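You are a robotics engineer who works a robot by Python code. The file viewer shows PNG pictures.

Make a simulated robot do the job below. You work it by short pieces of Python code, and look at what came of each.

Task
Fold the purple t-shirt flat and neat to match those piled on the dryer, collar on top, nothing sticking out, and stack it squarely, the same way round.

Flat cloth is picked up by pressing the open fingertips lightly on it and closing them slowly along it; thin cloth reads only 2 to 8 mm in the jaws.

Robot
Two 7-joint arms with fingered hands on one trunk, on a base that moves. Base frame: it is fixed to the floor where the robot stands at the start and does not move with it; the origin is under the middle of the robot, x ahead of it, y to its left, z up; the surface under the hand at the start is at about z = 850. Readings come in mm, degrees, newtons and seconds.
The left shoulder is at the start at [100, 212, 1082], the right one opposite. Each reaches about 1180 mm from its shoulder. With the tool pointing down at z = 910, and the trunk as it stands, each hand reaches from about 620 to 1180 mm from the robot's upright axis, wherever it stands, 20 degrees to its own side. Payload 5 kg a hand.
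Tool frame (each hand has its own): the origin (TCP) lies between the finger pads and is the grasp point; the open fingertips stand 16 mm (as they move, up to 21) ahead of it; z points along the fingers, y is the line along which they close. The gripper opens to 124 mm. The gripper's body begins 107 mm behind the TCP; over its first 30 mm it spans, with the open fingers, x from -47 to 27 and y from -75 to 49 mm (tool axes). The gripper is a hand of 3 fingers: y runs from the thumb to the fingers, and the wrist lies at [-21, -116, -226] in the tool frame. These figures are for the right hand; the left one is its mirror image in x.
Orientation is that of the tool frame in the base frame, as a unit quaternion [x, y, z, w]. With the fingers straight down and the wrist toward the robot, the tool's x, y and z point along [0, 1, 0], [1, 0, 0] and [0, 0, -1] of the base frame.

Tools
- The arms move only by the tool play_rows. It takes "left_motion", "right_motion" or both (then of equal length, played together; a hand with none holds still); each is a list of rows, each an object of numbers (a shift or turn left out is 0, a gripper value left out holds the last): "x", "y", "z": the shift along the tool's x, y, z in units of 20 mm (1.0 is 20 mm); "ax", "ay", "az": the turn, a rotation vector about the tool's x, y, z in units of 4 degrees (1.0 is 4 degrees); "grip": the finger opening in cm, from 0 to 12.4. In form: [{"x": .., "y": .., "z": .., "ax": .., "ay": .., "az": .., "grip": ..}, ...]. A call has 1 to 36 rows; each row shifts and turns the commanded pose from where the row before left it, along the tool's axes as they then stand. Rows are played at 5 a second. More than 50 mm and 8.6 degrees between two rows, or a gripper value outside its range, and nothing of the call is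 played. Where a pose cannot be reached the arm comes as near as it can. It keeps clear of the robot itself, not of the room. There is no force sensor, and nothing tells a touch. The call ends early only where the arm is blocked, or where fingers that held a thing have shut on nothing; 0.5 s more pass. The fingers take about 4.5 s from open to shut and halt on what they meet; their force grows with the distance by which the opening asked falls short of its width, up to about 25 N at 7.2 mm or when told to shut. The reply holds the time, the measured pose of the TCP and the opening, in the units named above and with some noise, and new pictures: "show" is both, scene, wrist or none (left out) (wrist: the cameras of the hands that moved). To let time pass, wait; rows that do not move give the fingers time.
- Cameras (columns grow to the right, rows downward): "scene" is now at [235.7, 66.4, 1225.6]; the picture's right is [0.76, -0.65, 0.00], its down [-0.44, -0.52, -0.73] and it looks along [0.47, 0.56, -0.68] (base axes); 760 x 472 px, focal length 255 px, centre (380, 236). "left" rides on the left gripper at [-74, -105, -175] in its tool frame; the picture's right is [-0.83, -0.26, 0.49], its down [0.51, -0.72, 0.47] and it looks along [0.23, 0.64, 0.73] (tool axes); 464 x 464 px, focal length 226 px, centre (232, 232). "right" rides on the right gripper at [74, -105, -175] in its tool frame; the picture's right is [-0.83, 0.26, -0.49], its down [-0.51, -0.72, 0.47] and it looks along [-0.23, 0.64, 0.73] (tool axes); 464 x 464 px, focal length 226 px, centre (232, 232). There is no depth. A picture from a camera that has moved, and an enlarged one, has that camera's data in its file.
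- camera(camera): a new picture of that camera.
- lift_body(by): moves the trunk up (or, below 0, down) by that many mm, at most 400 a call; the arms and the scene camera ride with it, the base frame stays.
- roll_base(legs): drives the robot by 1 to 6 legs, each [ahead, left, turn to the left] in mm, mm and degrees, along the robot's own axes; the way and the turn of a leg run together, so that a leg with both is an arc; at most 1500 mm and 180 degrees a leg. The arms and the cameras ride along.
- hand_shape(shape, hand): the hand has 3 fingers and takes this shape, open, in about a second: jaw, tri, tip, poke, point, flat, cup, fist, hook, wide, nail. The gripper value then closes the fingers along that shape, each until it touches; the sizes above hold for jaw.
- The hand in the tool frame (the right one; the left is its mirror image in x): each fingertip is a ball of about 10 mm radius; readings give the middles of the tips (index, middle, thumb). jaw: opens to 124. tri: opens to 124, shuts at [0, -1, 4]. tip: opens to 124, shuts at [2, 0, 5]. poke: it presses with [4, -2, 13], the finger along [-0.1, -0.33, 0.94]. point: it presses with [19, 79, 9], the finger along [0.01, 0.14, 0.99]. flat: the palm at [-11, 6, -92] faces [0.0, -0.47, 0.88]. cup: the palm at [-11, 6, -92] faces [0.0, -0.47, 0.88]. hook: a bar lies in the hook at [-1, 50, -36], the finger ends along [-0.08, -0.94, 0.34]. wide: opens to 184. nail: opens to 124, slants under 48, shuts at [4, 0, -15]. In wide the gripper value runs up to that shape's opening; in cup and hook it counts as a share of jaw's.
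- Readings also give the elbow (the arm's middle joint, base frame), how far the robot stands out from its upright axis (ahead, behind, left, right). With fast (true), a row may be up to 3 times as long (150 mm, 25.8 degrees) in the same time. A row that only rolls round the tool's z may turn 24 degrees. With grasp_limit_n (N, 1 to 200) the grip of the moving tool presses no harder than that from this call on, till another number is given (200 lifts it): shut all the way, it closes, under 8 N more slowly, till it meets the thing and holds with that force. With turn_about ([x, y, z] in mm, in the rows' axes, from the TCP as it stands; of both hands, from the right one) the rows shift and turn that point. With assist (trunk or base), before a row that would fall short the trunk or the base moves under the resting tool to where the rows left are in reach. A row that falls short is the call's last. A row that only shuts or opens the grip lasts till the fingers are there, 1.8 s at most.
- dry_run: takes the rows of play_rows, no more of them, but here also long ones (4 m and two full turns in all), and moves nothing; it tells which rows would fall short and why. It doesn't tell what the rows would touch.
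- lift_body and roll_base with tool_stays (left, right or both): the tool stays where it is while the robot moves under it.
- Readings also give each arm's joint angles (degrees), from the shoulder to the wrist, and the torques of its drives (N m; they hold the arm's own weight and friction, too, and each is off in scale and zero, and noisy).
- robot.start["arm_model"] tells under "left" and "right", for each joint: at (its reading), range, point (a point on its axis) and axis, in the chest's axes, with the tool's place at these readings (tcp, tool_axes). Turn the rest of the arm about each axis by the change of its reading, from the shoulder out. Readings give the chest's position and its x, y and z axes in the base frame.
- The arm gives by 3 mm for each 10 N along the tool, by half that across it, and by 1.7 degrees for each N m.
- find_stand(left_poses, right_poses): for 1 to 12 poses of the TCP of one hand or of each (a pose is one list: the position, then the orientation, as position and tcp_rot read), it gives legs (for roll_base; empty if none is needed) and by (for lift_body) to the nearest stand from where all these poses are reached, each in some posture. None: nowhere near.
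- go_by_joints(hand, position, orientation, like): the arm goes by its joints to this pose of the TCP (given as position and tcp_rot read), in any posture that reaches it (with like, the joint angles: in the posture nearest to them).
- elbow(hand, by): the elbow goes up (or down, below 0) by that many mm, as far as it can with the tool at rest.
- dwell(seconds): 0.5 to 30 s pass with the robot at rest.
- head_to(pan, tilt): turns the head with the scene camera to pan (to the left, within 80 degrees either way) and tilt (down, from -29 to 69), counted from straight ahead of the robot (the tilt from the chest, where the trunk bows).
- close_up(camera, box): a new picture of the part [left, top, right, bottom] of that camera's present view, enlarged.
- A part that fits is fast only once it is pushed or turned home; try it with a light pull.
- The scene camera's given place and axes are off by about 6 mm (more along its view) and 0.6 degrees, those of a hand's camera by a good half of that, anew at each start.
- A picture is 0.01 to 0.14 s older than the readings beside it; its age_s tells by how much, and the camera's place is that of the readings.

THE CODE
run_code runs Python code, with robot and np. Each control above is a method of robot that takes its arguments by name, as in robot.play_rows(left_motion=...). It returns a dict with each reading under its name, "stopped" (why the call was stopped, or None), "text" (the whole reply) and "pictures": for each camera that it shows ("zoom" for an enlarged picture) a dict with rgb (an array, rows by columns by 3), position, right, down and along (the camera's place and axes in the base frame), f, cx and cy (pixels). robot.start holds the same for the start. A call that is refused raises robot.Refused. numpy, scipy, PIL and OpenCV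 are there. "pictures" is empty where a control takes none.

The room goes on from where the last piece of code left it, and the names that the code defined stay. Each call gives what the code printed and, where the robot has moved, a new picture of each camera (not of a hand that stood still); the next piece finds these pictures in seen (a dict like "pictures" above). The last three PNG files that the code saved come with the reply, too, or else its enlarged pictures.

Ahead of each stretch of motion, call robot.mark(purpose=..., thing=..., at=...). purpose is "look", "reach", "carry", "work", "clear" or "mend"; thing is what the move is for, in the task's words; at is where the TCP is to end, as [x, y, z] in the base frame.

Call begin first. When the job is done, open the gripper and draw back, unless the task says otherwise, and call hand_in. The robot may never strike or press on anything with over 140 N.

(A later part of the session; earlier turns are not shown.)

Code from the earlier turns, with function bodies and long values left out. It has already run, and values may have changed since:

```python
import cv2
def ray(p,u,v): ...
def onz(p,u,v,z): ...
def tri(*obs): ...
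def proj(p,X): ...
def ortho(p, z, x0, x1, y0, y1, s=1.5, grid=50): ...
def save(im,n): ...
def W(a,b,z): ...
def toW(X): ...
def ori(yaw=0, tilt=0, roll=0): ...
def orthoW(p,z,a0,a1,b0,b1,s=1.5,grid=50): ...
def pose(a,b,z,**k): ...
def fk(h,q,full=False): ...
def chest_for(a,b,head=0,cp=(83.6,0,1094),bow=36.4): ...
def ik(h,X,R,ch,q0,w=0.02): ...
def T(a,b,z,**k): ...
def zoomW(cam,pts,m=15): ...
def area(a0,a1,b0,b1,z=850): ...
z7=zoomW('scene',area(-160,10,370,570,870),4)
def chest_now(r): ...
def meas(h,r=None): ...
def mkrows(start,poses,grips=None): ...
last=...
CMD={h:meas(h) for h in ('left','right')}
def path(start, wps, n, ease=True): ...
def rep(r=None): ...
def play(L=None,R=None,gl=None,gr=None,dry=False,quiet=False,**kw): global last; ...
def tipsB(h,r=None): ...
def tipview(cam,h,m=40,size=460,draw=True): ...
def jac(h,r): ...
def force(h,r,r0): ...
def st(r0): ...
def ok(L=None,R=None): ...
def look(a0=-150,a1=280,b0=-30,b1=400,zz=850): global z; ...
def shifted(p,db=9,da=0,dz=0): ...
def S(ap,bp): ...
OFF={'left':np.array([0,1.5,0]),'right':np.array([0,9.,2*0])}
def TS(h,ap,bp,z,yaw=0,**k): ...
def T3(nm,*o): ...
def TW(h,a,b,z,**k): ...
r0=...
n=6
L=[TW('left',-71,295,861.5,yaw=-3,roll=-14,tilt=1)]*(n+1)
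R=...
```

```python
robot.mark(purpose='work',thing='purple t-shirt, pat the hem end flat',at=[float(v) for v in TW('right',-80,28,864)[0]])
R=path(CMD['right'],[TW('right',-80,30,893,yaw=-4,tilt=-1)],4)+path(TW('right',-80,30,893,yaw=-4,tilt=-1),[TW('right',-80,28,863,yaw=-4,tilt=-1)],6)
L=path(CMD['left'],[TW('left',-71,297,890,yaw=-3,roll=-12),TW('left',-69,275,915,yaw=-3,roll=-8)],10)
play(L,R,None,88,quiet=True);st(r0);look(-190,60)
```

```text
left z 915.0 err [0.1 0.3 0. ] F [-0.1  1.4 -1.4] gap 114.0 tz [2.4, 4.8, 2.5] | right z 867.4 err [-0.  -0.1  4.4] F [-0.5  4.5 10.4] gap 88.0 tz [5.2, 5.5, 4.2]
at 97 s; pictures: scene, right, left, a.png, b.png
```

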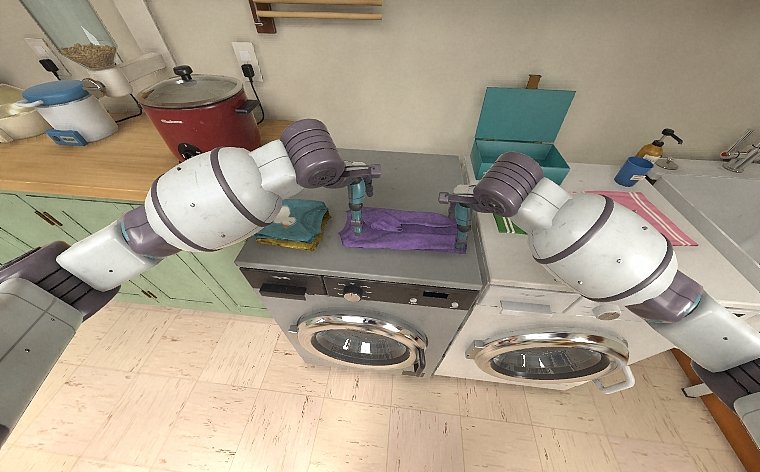

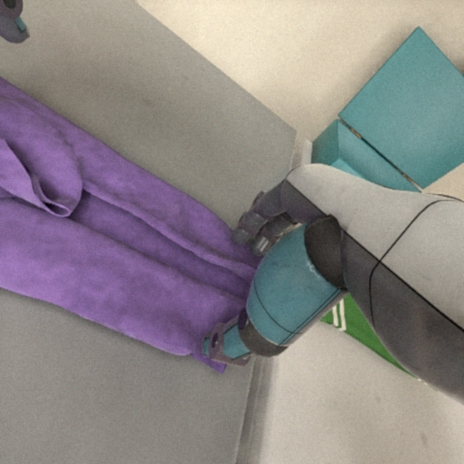

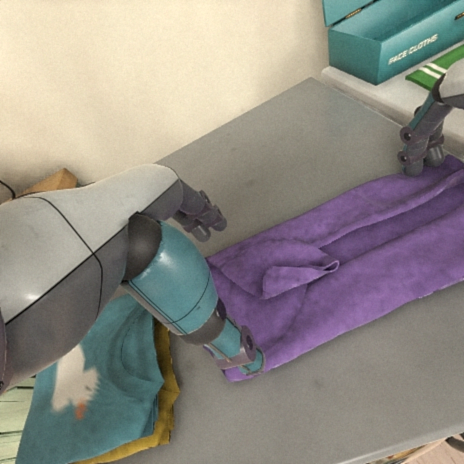

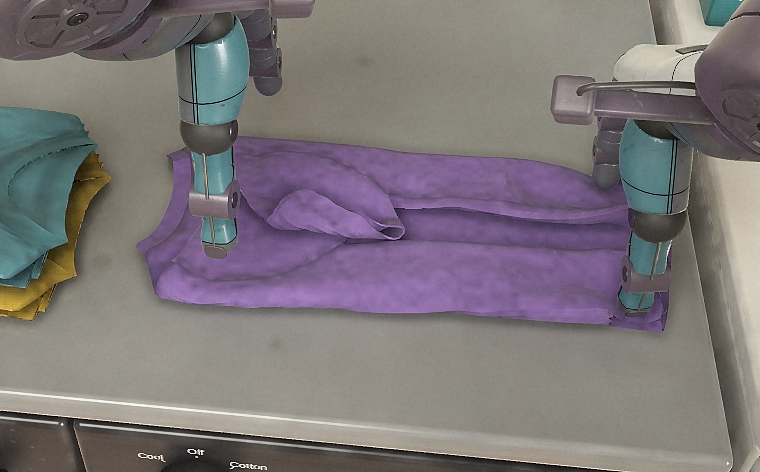

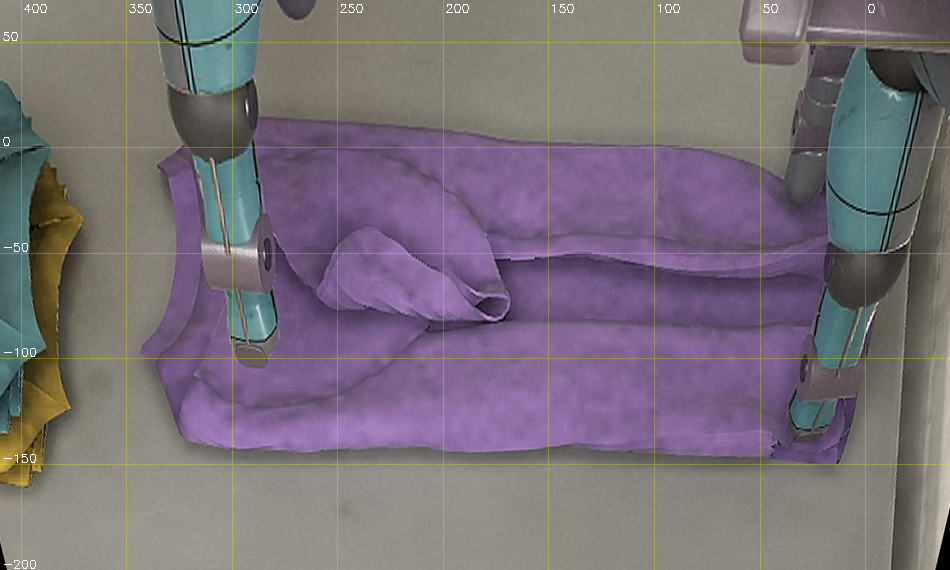

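```python
robot.mark(purpose='work',thing='purple t-shirt, pat the cuff flat',at=[float(v) for v in TW('left',-84,214,867)[0]])
R=[TW('right',-80,28,865.5,yaw=-4,tilt=-1)]*3
R+=path(R[-1],[TW('right',-80,26,900,yaw=0),TW('right',-80,15,925,yaw=45),TW('right',-80,8,925,yaw=83)],18)
L=path(CMD['left'],[TW('left',-78,240,925,yaw=-50),TW('left',-84,214,905,yaw=-94)],21)
gr=[93,97,97]+[97]*3+[26]*15
if ok(L,R):
    play(L,R,35,gr);r0=last;look(-190,60)
```

```text
t 102.4 stopped None
left W [-83.9 212.6 904.5] err [ 0.1  0.1 -0.5] roterr [0.1 0.2 0.2] gap 33.5 tips [[-7.6, 26.8, 5.7], [15.1, 27.7, 5.5], [0.4, -28.3, 4.1]] 
   q [92.9, 35.1, -62.4, 98.0, 92.6, -74.4, -39.3] tq [37.01, 4.72, 17.16, 5.3, 0.74, 1.09, 0.16]
right W [-7.610e+01 -7.000e-01  9.251e+02] err [-0.1 -0.2  0.1] roterr [-0.1 -0.1  0.1] gap 25.5 tips [[8.7, 21.9, 5.3], [-15.3, 22.9, 4.8], [-0.1, -24.8, 3.6]] 
   q [81.9, 48.4, -43.9, 100.0, 93.5, -81.5, -42.8] tq [41.17, 9.97, 17.36, 10.27, 1.66, 1.07, 0.33]
at 102 s; pictures: scene, right, left, a.png, b.png
```

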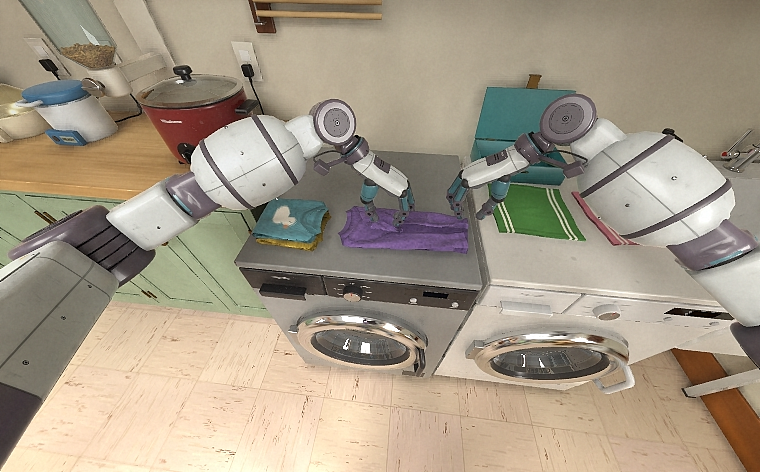

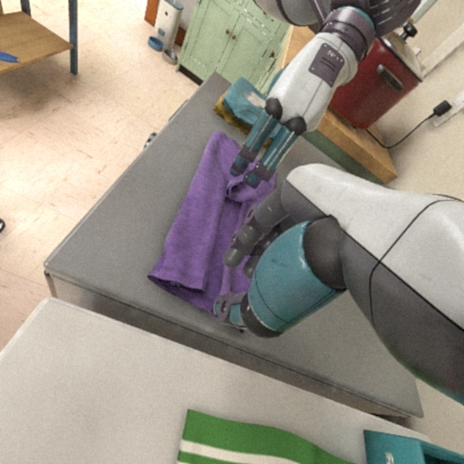

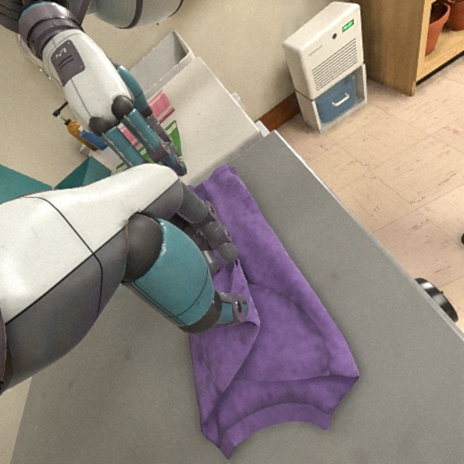

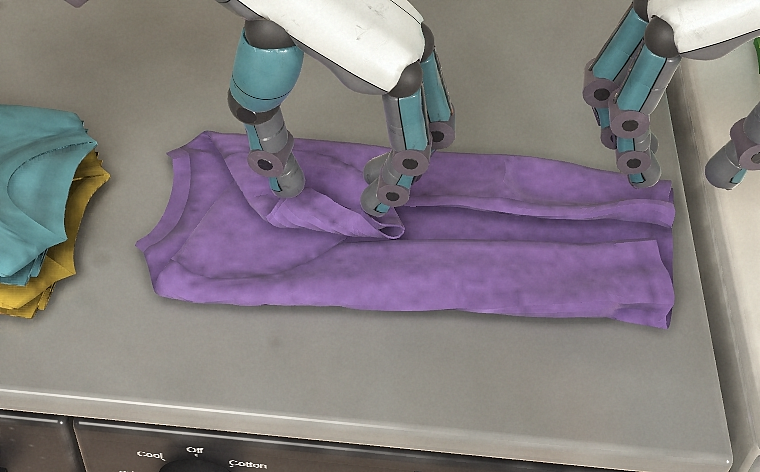

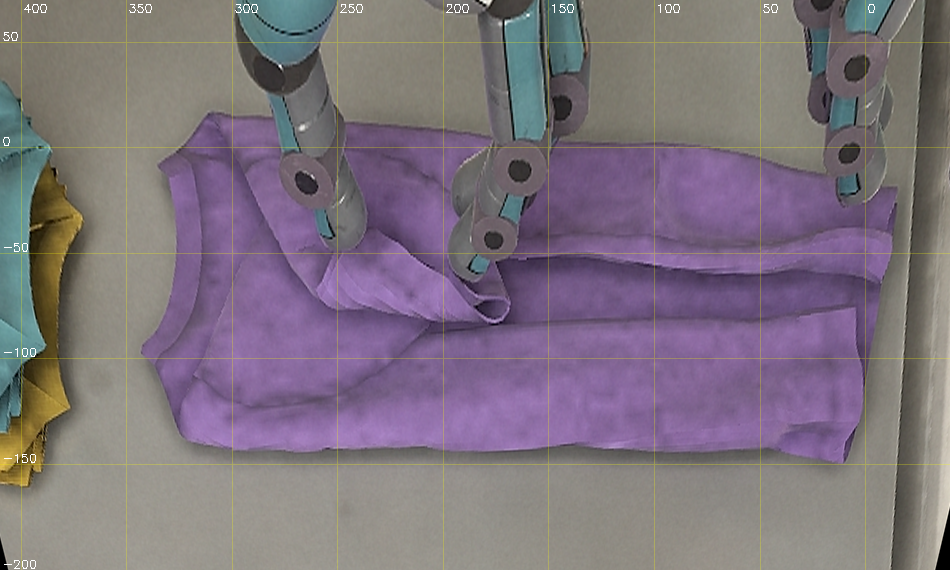

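```python
save(np.hstack([tipview('scene','left',22),tipview('scene','right',22)]),'c.png')
zr_=zoomW('right',area(-160,-10,-30,60,855),8);zl_=zoomW('left',area(-150,10,160,345,860),8)
save(np.hstack([zl_['rgb'],zr_['rgb']]),'a.png')
rc=robot.camera(camera='right')['pictures']['right'];lc=robot.camera(camera='left')['pictures']['left']
save(np.hstack([orthoW(lc,850,-180,40,150,370,2.3),orthoW(rc,852,-180,40,-60,160,2.3)]),'b.png')
```

```text
at 102 s; pictures: c.png, a.png, b.png
```

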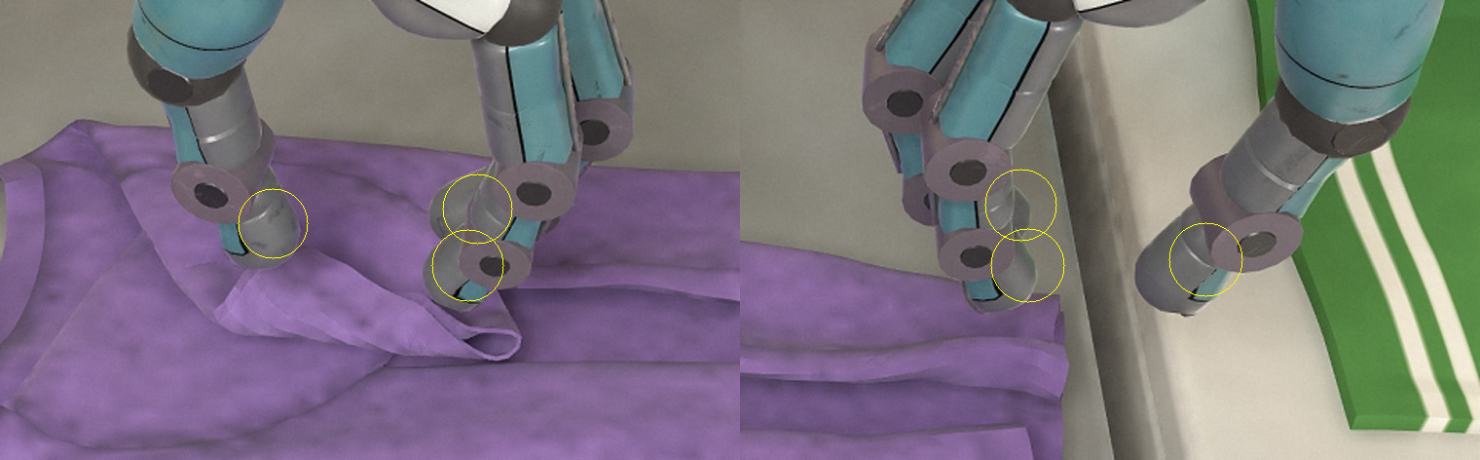

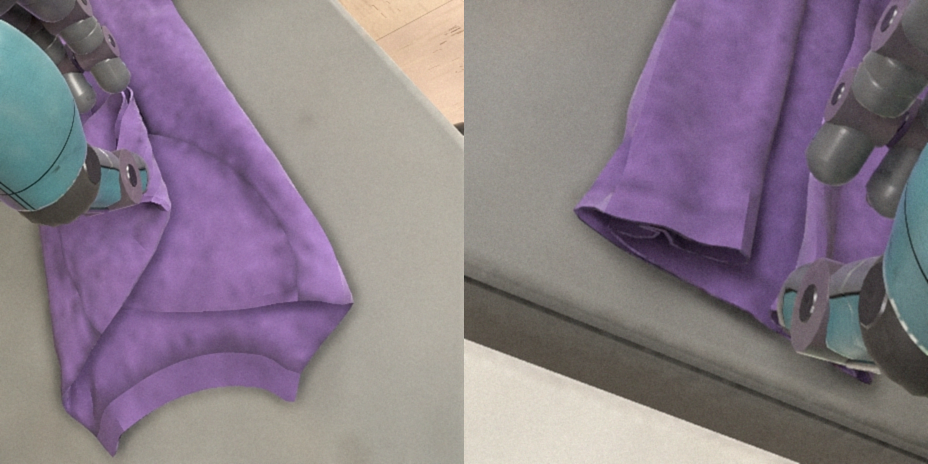

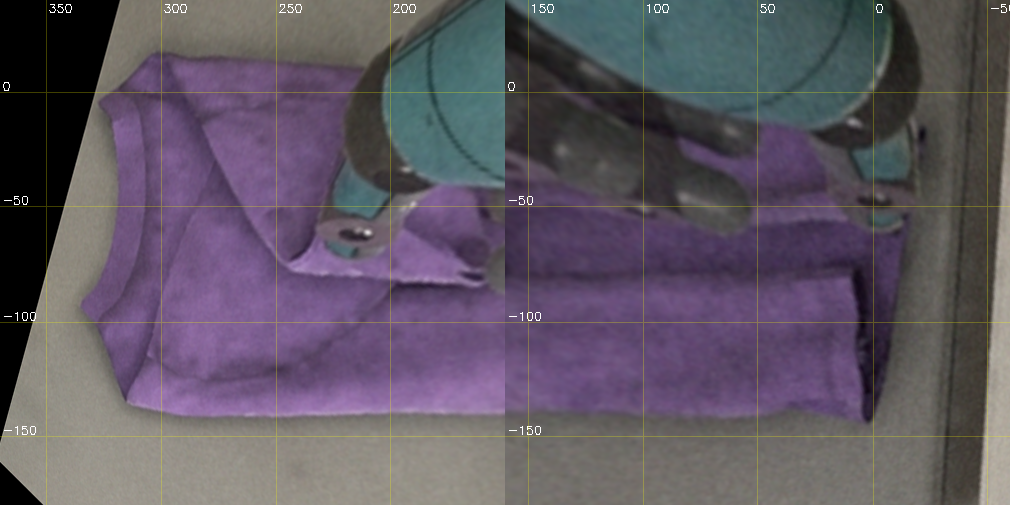

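```python
OFF['left']=np.array([-3,3,0]);OFF['right']=np.array([-4,7.5,0])
pr=T(-75,10,864,yaw=83)
L=path(CMD['left'],[TW('left',-80,212,866,yaw=-94)],7);R=path(CMD['right'],[pr],7)
play(L,R,quiet=True);st(r0);look(-190,60)
```

```text
left z 868.5 err [-0.7  1.   2.5] F [-0.9  1.3  6.5] gap 33.8 tz [5.7, 5.5, 3.8] | right z 866.8 err [-0.5 -0.7  2.8] F [ 0.3 -1.4  4.3] gap 25.8 tz [5.3, 3.2, 3.6]
at 104 s; pictures: scene, right, left, a.png, b.png
```

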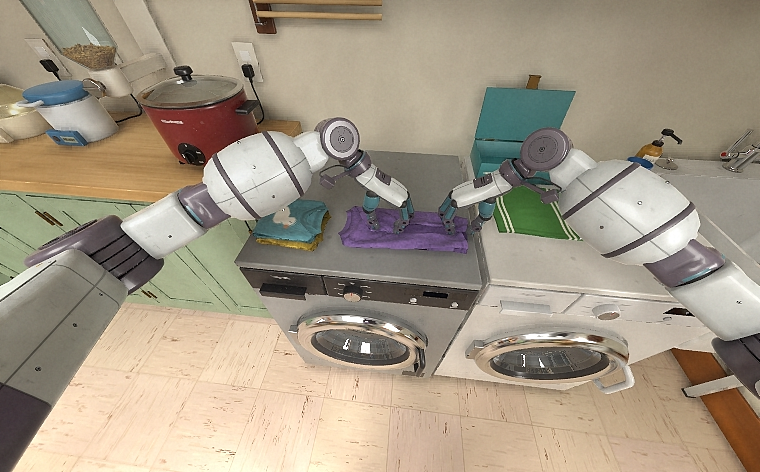

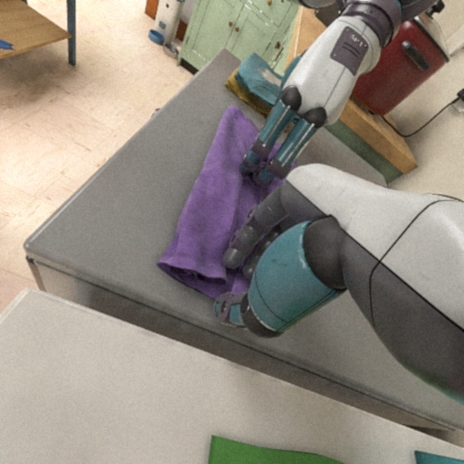

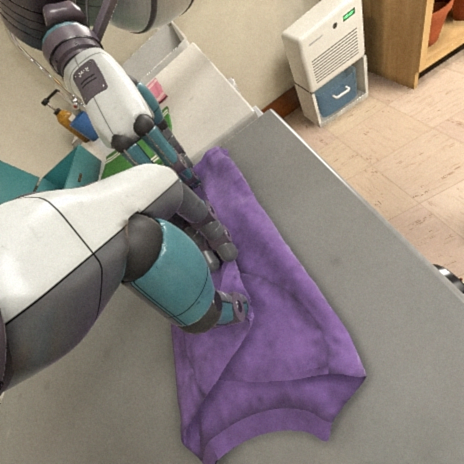

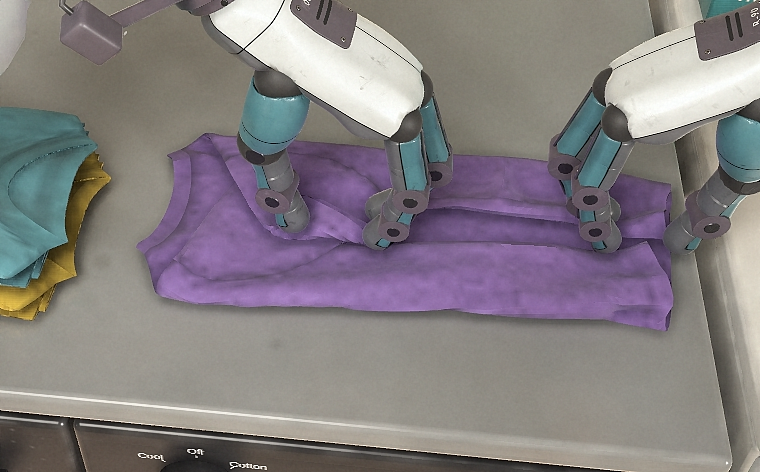

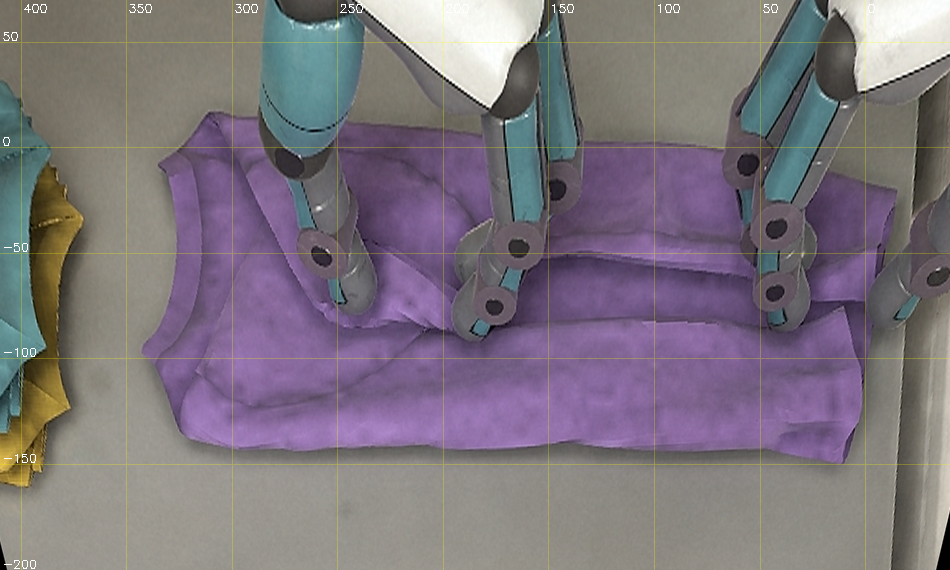

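```python
robot.mark(purpose='work',thing='purple t-shirt, pinch the hem',at=[float(v) for v in pr[0]])
n=16
L=path(CMD['left'],[TW('left',-80,216,905,yaw=-94),TW('left',-80,330,975,yaw=-92),TW('left',-80,490,1000,yaw=-90)],n)
R=[T(-75,11,862.5,yaw=83,tilt=2)]*n
gr=[26]*4+[22,18,14,8]+[0]*8
if ok(L,R):
    play(L,R,None,gr);st(r0);look(-190,60,-40,400)
    save(np.hstack([tipview('scene','right',30,draw=False),tipview('right','right',70,draw=False)]),'c.png')
```

```text
t 107.9 stopped None
left W [-76.3 487.8 998.9] err [ 0.7  0.8 -1.1] roterr [-0.1 -0.   0.3] gap 34.5 tips [[-7.6, 26.8, 5.7], [15.1, 27.7, 5.5], [-0.1, -29.4, 4.0]] 
   q [94.0, 56.7, -51.9, 94.8, 108.2, -86.0, -54.9] tq [33.04, 10.62, 17.13, 2.78, 1.07, 0.6, 0.18]
right W [-74.9  10.5 865.9] err [ 0.1 -0.5  3.4] roterr [-0.1 -0.   0.1] gap 2.2 tips [[9.2, 8.0, 4.4], [-16.3, 10.3, 4.0], [-0.2, -6.5, 0.8]] 
   q [77.5, 47.8, -45.3, 98.5, 92.4, -76.0, -46.5] tq [38.2, 10.85, 14.06, 8.9, 0.81, 0.28, 0.36]
left z 998.9 err [ 0.7  0.8 -1.1] F [ 2.6 -4.5  1.4] gap 34.5 tz [5.7, 5.5, 4.0] | right z 865.9 err [ 0.1 -0.5  3.4] F [0.5 1.4 5.6] gap 2.2 tz [4.4, 4.0, 0.8]
at 108 s; pictures: scene, right, left, a.png, b.png, c.png
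```

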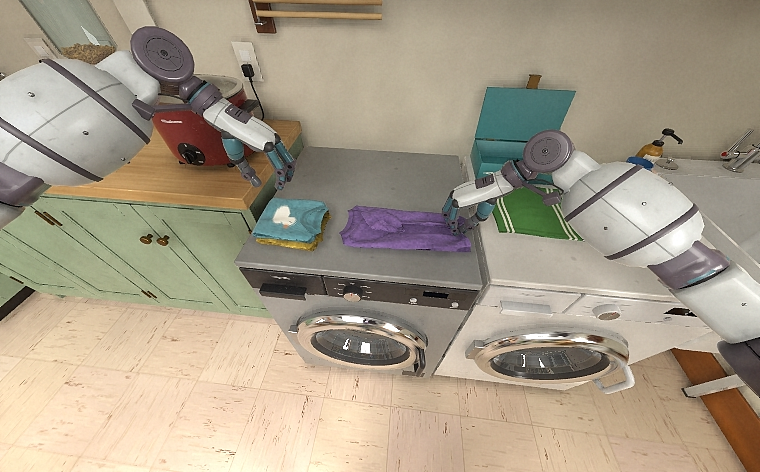

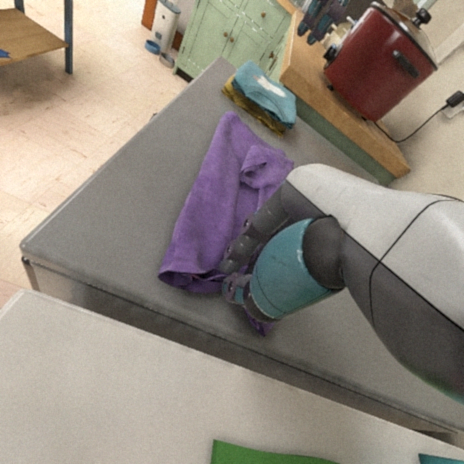

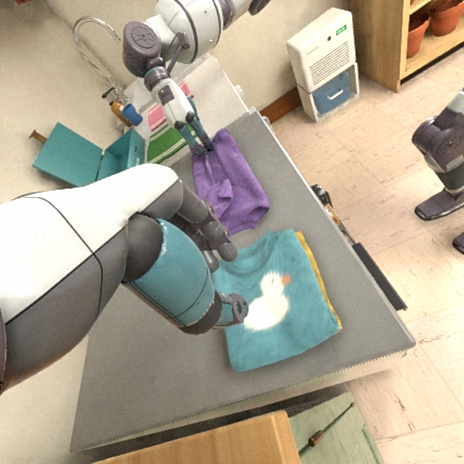

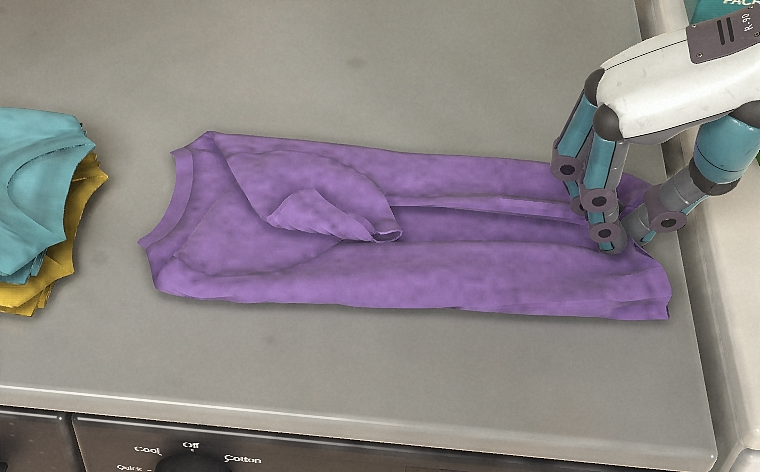

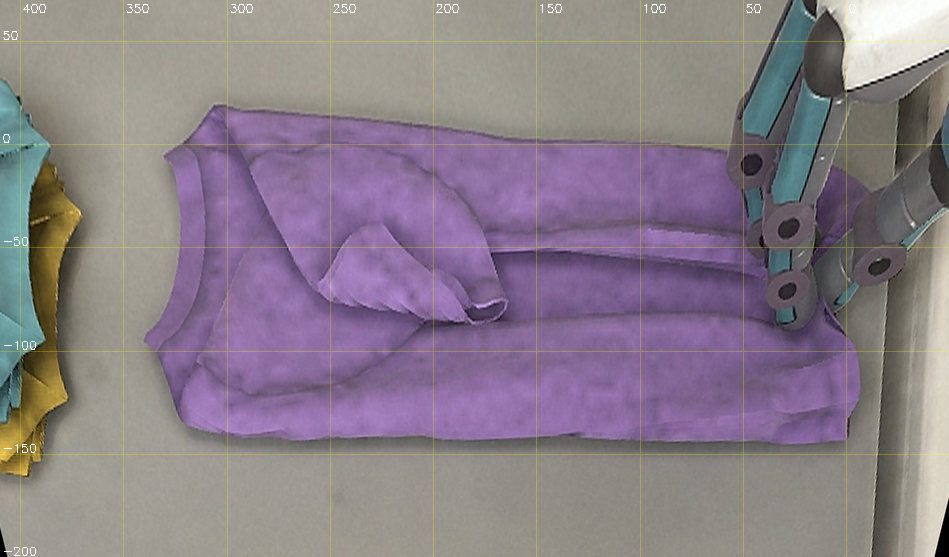

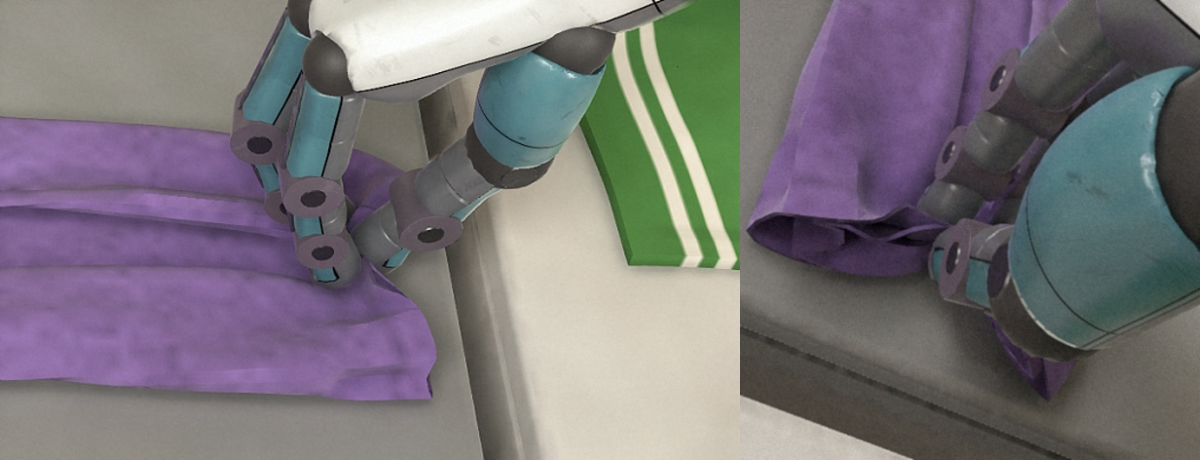

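```python
robot.mark(purpose='work',thing='purple t-shirt, fold the hem up to the collar',at=[float(v) for v in TW('right',-64,298,885)[0]])
def arc(th,rad=143,cb=164):
    t=np.radians(th);f=th/180
    return TW('right',-79+15*(1-np.cos(t))/2,cb-rad*np.cos(t),868+rad*np.sin(t)*0.97+10*f,yaw=83+4*f,tilt=2-40*f)
R=path(CMD['right'],[arc(12,145),arc(30),arc(50)],9)
if ok(None,R):
    play(None,R)
    z=zoomW('scene',area(-160,30,-20,350)+[W(-70,60,1010)],3);save(z['rgb'],'a.png')
    save(tipview('right','right',130,draw=False),'b.png')
```

```text
t 110.3 stopped None
left W [-75.3 488.  997.8] err [ 1.7  1.  -2.2] roterr [-0.1 -0.1  0.3] gap 34.5 tips [[-7.6, 26.8, 5.7], [15.1, 27.7, 5.5], [-0.1, -29.4, 4.0]] 
   q [94.0, 56.6, -52.0, 94.7, 108.1, -86.0, -54.9] tq [31.98, 11.52, 17.71, 2.89, 1.14, 0.76, 0.12]
right W [-72.4  64.6 977.3] err [-0.1  0.   0.3] roterr [-0.1  0.1 -0.2] gap 2.0 tips [[9.2, 8.5, 5.3], [-16.3, 10.3, 4.0], [-1.3, -6.5, 0.6]] 
   q [91.9, 40.3, -49.4, 100.1, 87.8, -90.7, -32.5] tq [44.2, 5.72, 17.74, 8.48, 1.41, 1.02, 0.28]
at 111 s; pictures: scene, right, a.png, b.png
```

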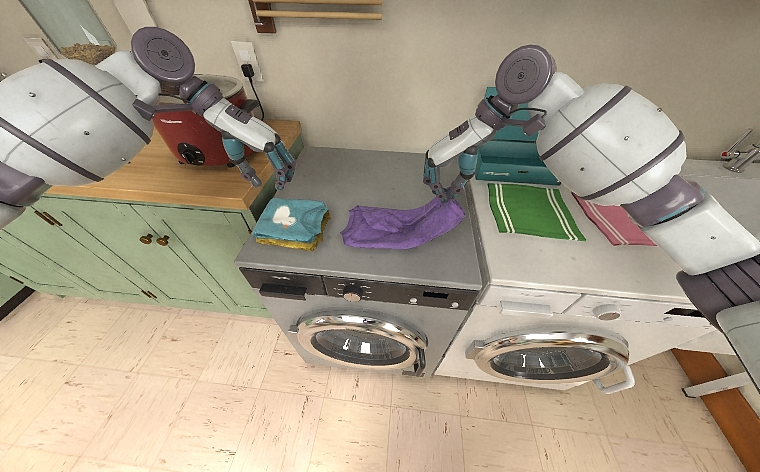

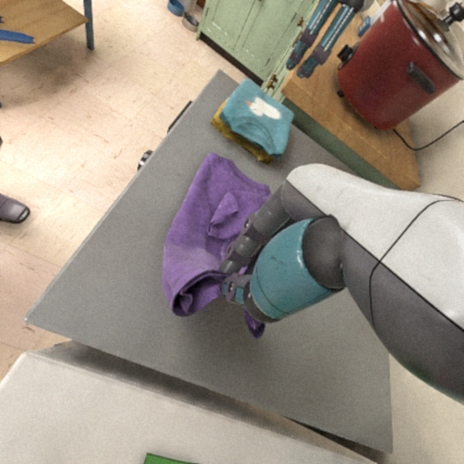

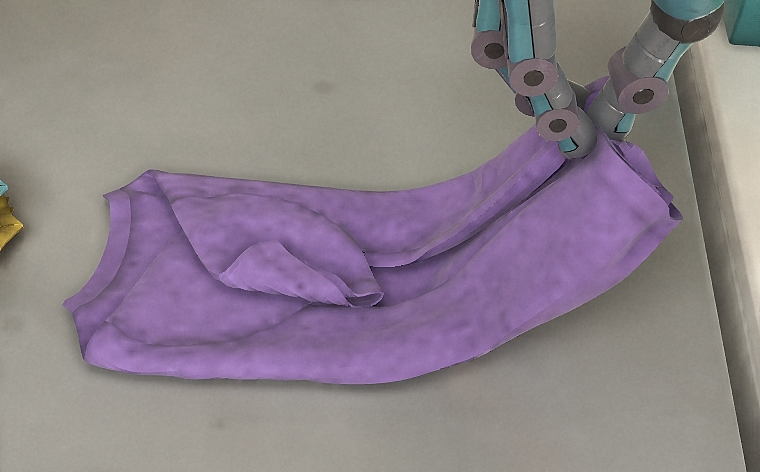

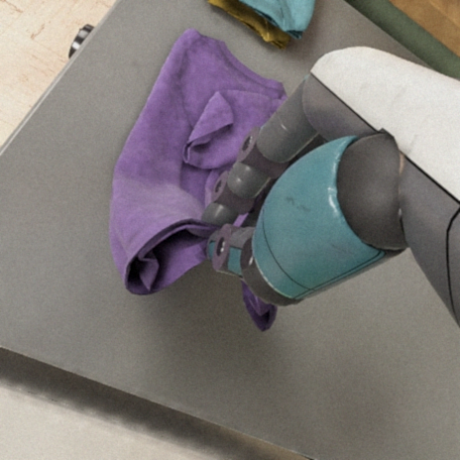

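```python
R=path(CMD['right'],[arc(70),arc(90),arc(110,141),arc(130,139),arc(145,137)],14)
if ok(None,R):
    play(None,R)
    z=zoomW('scene',area(-160,30,100,360)+[W(-70,260,990)],3);save(z['rgb'],'a.png')
    save(np.hstack([zoomW('left',area(-150,20,120,350,870),15)['rgb'],zoomW('right',area(-150,20,120,350,870),15)['rgb']]),'b.png')
```

```text
t 113.9 stopped None
left W [-75.4 487.8 998.1] err [ 1.6  0.8 -1.9] roterr [-0.1 -0.1  0.3] gap 34.5 tips [[-7.6, 26.8, 5.7], [15.1, 27.7, 5.5], [-0.1, -29.4, 4.0]] 
   q [94.0, 56.6, -52.0, 94.7, 108.1, -86.0, -54.9] tq [31.8, 11.46, 17.33, 3.0, 1.1, 0.8, 0.13]
right W [-61.8 268.  952.6] err [-0.5 -0.7  0.3] roterr [-0.3 -0.   0.1] gap 2.0 tips [[9.2, 8.5, 5.3], [-14.7, 10.2, 4.1], [-1.3, -6.5, 0.6]] 
   q [103.4, 14.1, -67.2, 85.6, 74.7, -100.1, -20.1] tq [49.88, -3.41, 18.11, 8.42, 1.14, 0.67, 0.13]
at 114 s; pictures: scene, right, a.png, b.png
```

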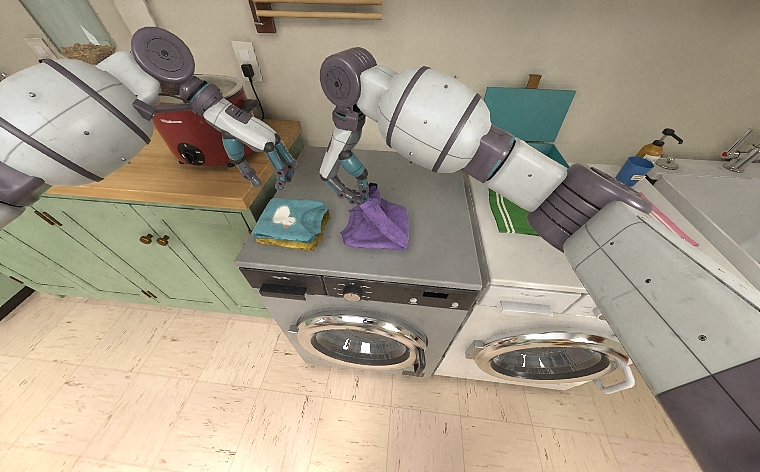

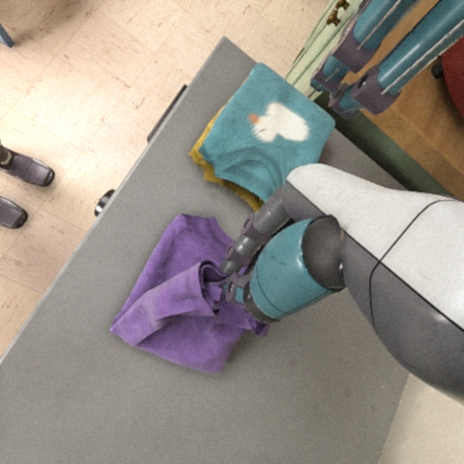

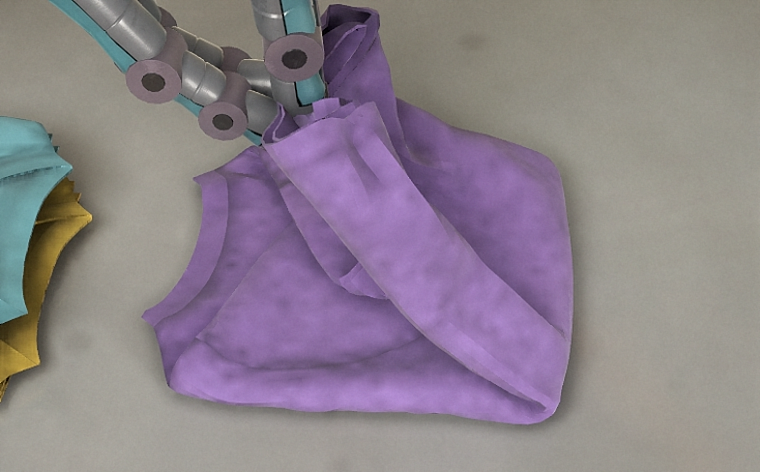

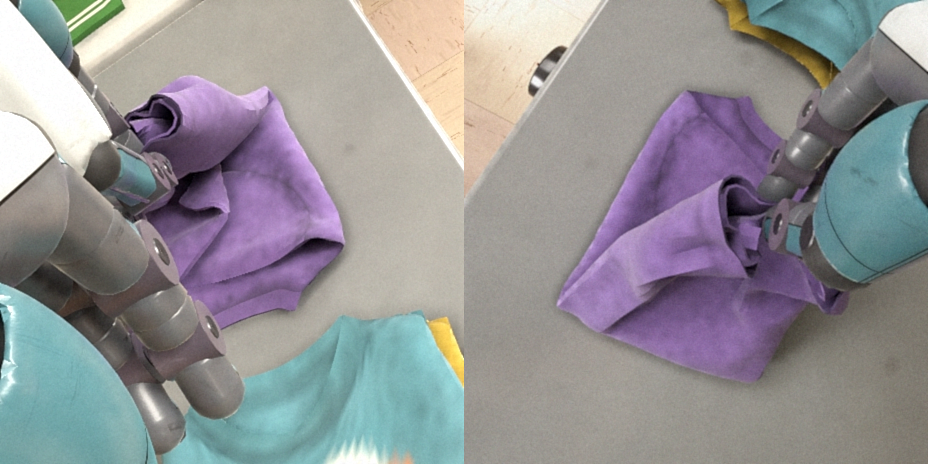

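```python
R=path(CMD['right'],[arc(160,136),TW('right',-64,298,886,yaw=87,tilt=-38)],8)
if ok(None,R):
    play(None,R)
    look(-170,40,120,380,860)
    zl_=zoomW('left',area(-150,20,120,350,870),15);zr_=zoomW('right',area(-150,20,120,350,870),15)
    save(np.hstack([zl_['rgb'],zr_['rgb']]),'c.png')
```

```text
t 116.2 stopped None
left W [-75.3 487.8 998. ] err [ 1.7  0.8 -2. ] roterr [-0.1 -0.1  0.3] gap 34.5 tips [[-7.6, 26.8, 5.7], [15.1, 27.7, 5.5], [-0.1, -29.4, 4.0]] 
   q [94.2, 56.6, -51.9, 94.7, 108.1, -86.1, -54.8] tq [32.19, 10.96, 17.75, 2.37, 1.11, 0.71, 0.17]
right W [-59.7 289.4 885.5] err [ 0.3 -1.1 -0.5] roterr [-0.2 -0.   0.2] gap 2.0 tips [[8.6, 8.4, 4.1], [-14.7, 10.2, 4.1], [-1.3, -6.5, 0.6]] 
   q [104.6, 9.6, -76.9, 79.4, 73.0, -97.9, -20.1] tq [50.71, -5.72, 16.51, 8.83, 1.1, 0.23, 0.27]
at 117 s; pictures: scene, right, a.png, b.png, c.png
```

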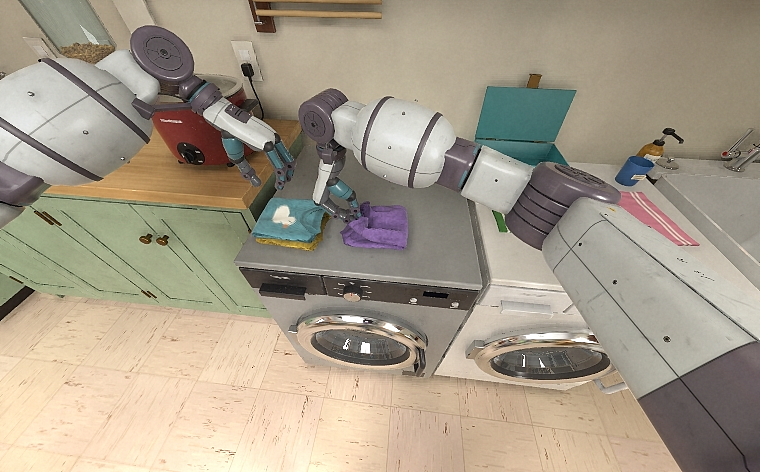

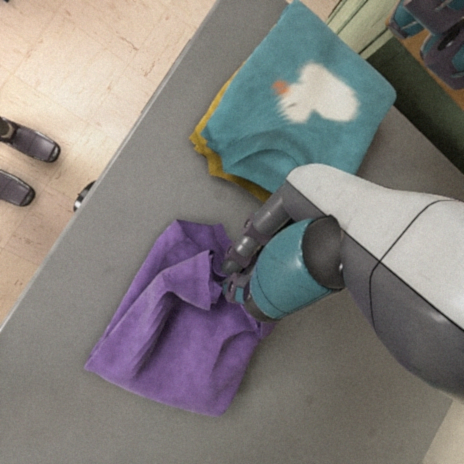

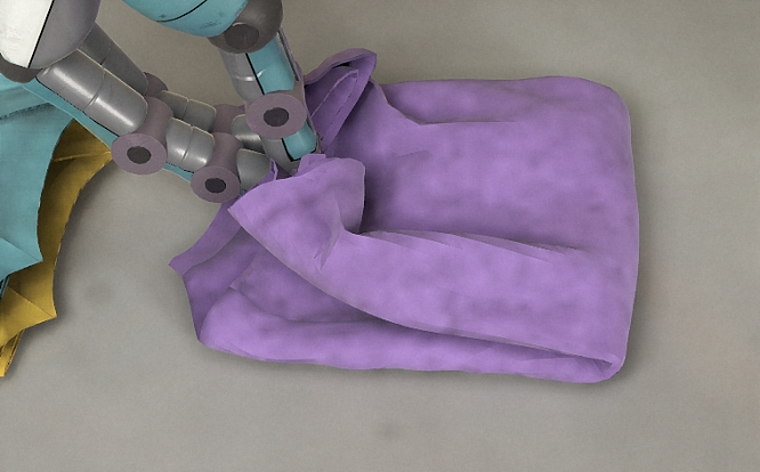

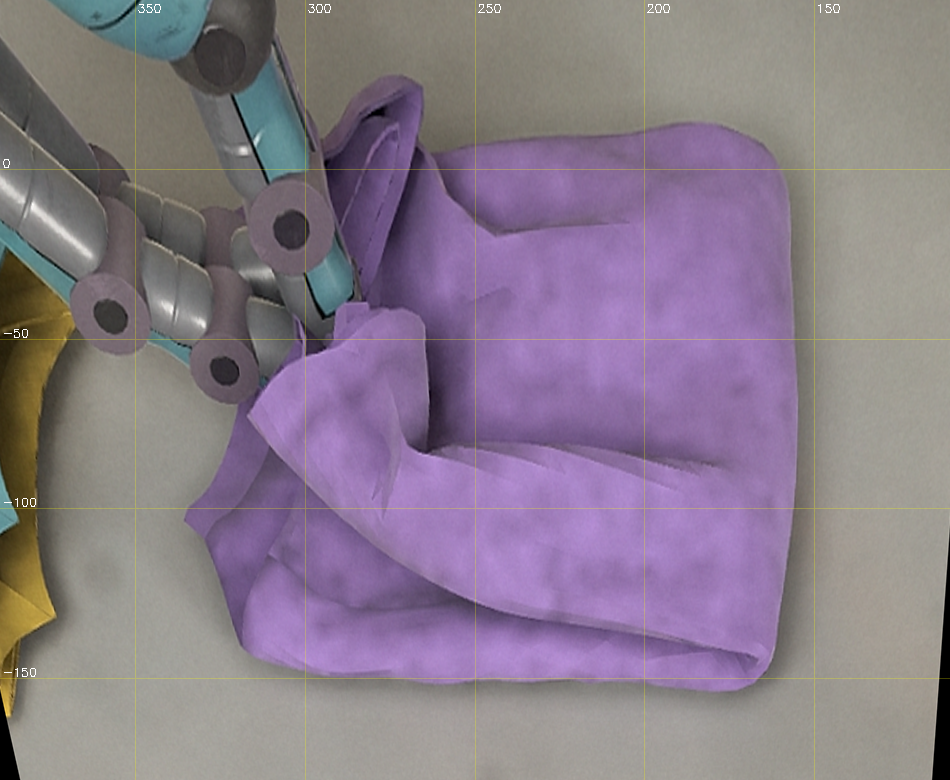

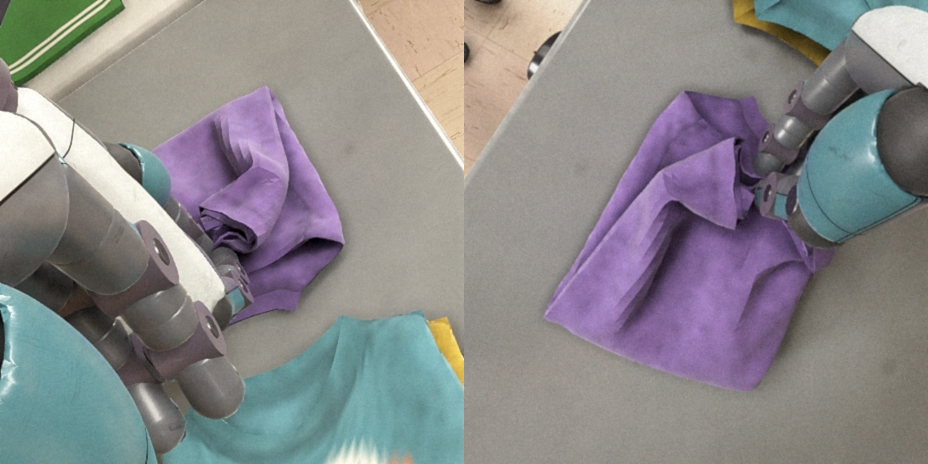

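```python
robot.mark(purpose='clear',thing='purple t-shirt',at=[float(v) for v in TW('right',-64,310,960)[0]])
R=[TW('right',-64,302,885,yaw=87,tilt=-38)]*2
R+=path(R[-1],[TW('right',-64,322,912,yaw=87,tilt=-34),TW('right',-60,305,965,yaw=70,tilt=-15)],8)
if ok(None,R):
    play(None,R,None,[12,20]+[20]*8)
    look(-170,40,120,380,860)
    zl_=zoomW('left',area(-150,20,120,350,870),15);zr_=zoomW('right',area(-150,20,120,350,870),15)
    save(np.hstack([zl_['rgb'],zr_['rgb']]),'c.png')
```

```text
t 119.5 stopped None
left W [-75.4 488.  997.9] err [ 1.6  1.  -2.1] roterr [-0.1 -0.1  0.3] gap 34.5 tips [[-7.6, 26.8, 5.7], [15.1, 27.7, 5.5], [-0.1, -29.4, 4.0]] 
   q [94.0, 56.6, -52.0, 94.7, 108.1, -86.1, -54.9] tq [32.62, 10.53, 17.23, 2.87, 1.03, 0.62, 0.2]
right W [-56.4 296.9 965.5] err [-0.4 -0.6  0.5] roterr [ 0.1 -0.2 -0.1] gap 18.0 tips [[8.0, 20.1, 4.5], [-15.3, 20.0, 5.5], [-0.5, -20.6, 4.1]] 
   q [101.5, 18.3, -64.2, 91.2, 73.8, -87.4, -4.2] tq [50.48, -5.49, 17.11, 8.67, 1.08, 0.83, 0.23]
at 120 s; pictures: scene, right, a.png, b.png, c.png
```

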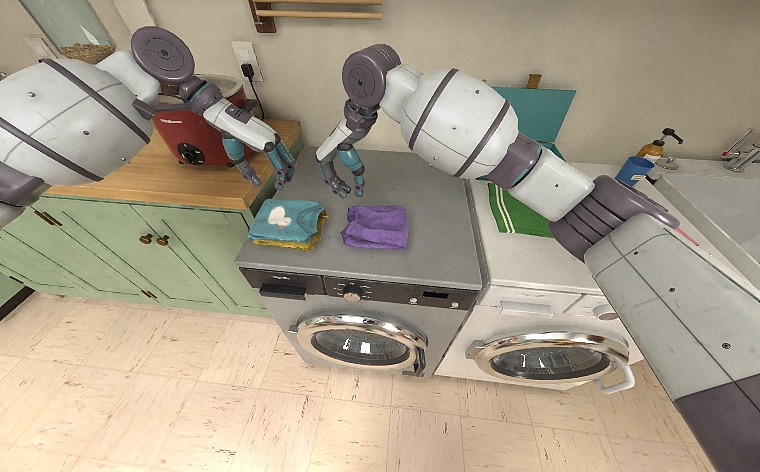

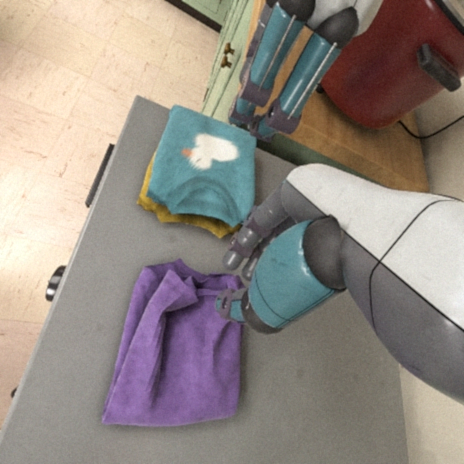

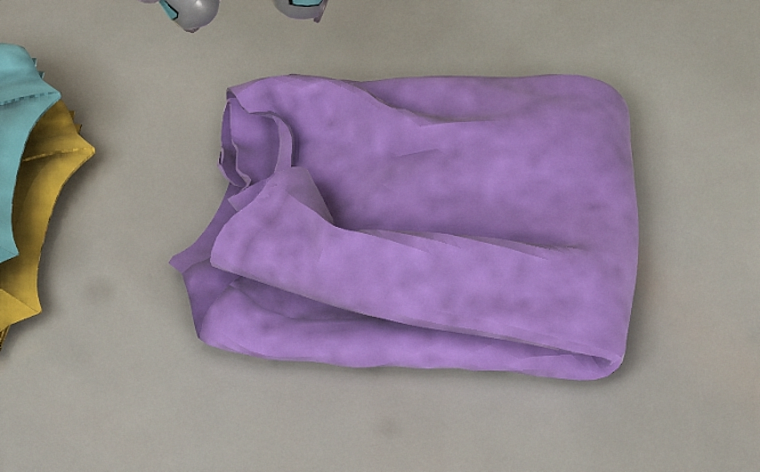

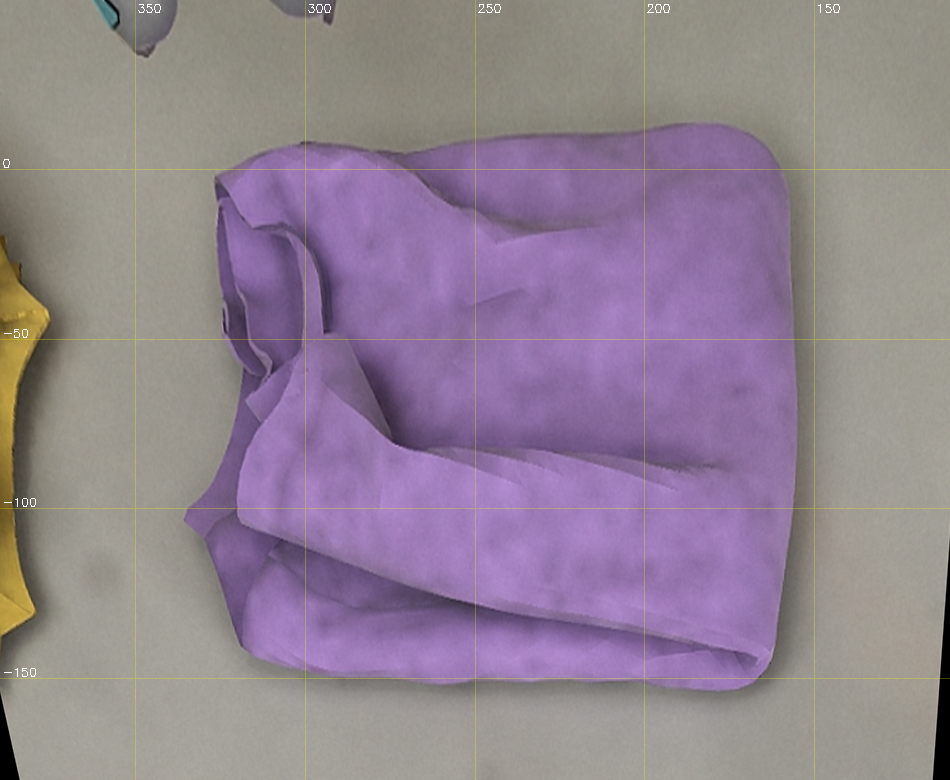

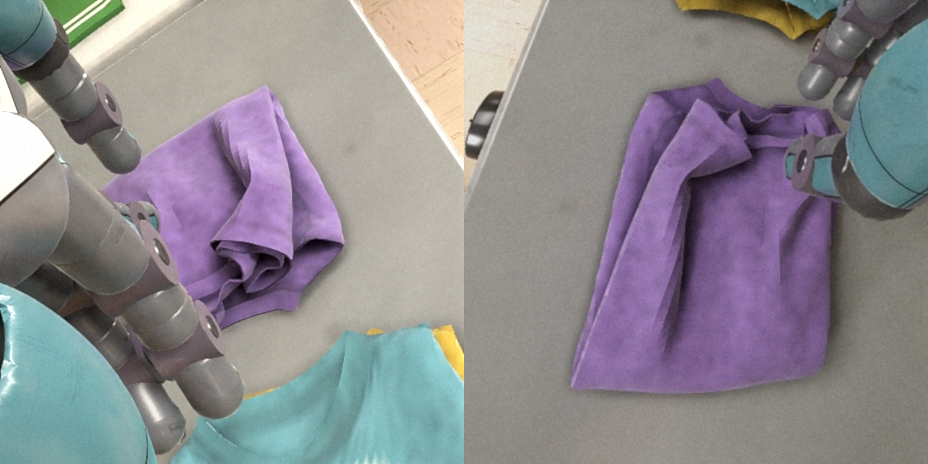

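```python
z8=zoomW('scene',area(-160,10,370,590,870),4)
save(np.hstack([orthoW(z7,875,-190,40,350,600,2.2,20),orthoW(z8,875,-190,40,350,600,2.2,20)]),'a.png')
save(z8['rgb'],'b.png')
zl2=zoomW('left',area(-130,-20,260,335,880),6);zr2=zoomW('right',area(-130,-10,250,335,880),6);zs2=zoomW('scene',area(-130,-10,250,335,880),3)
save(np.hstack([zl2['rgb'],zr2['rgb'],cv2.resize(zs2['rgb'],(747,464))]),'c.png')
```

```text
at 120 s; pictures: a.png, b.png, c.png
```

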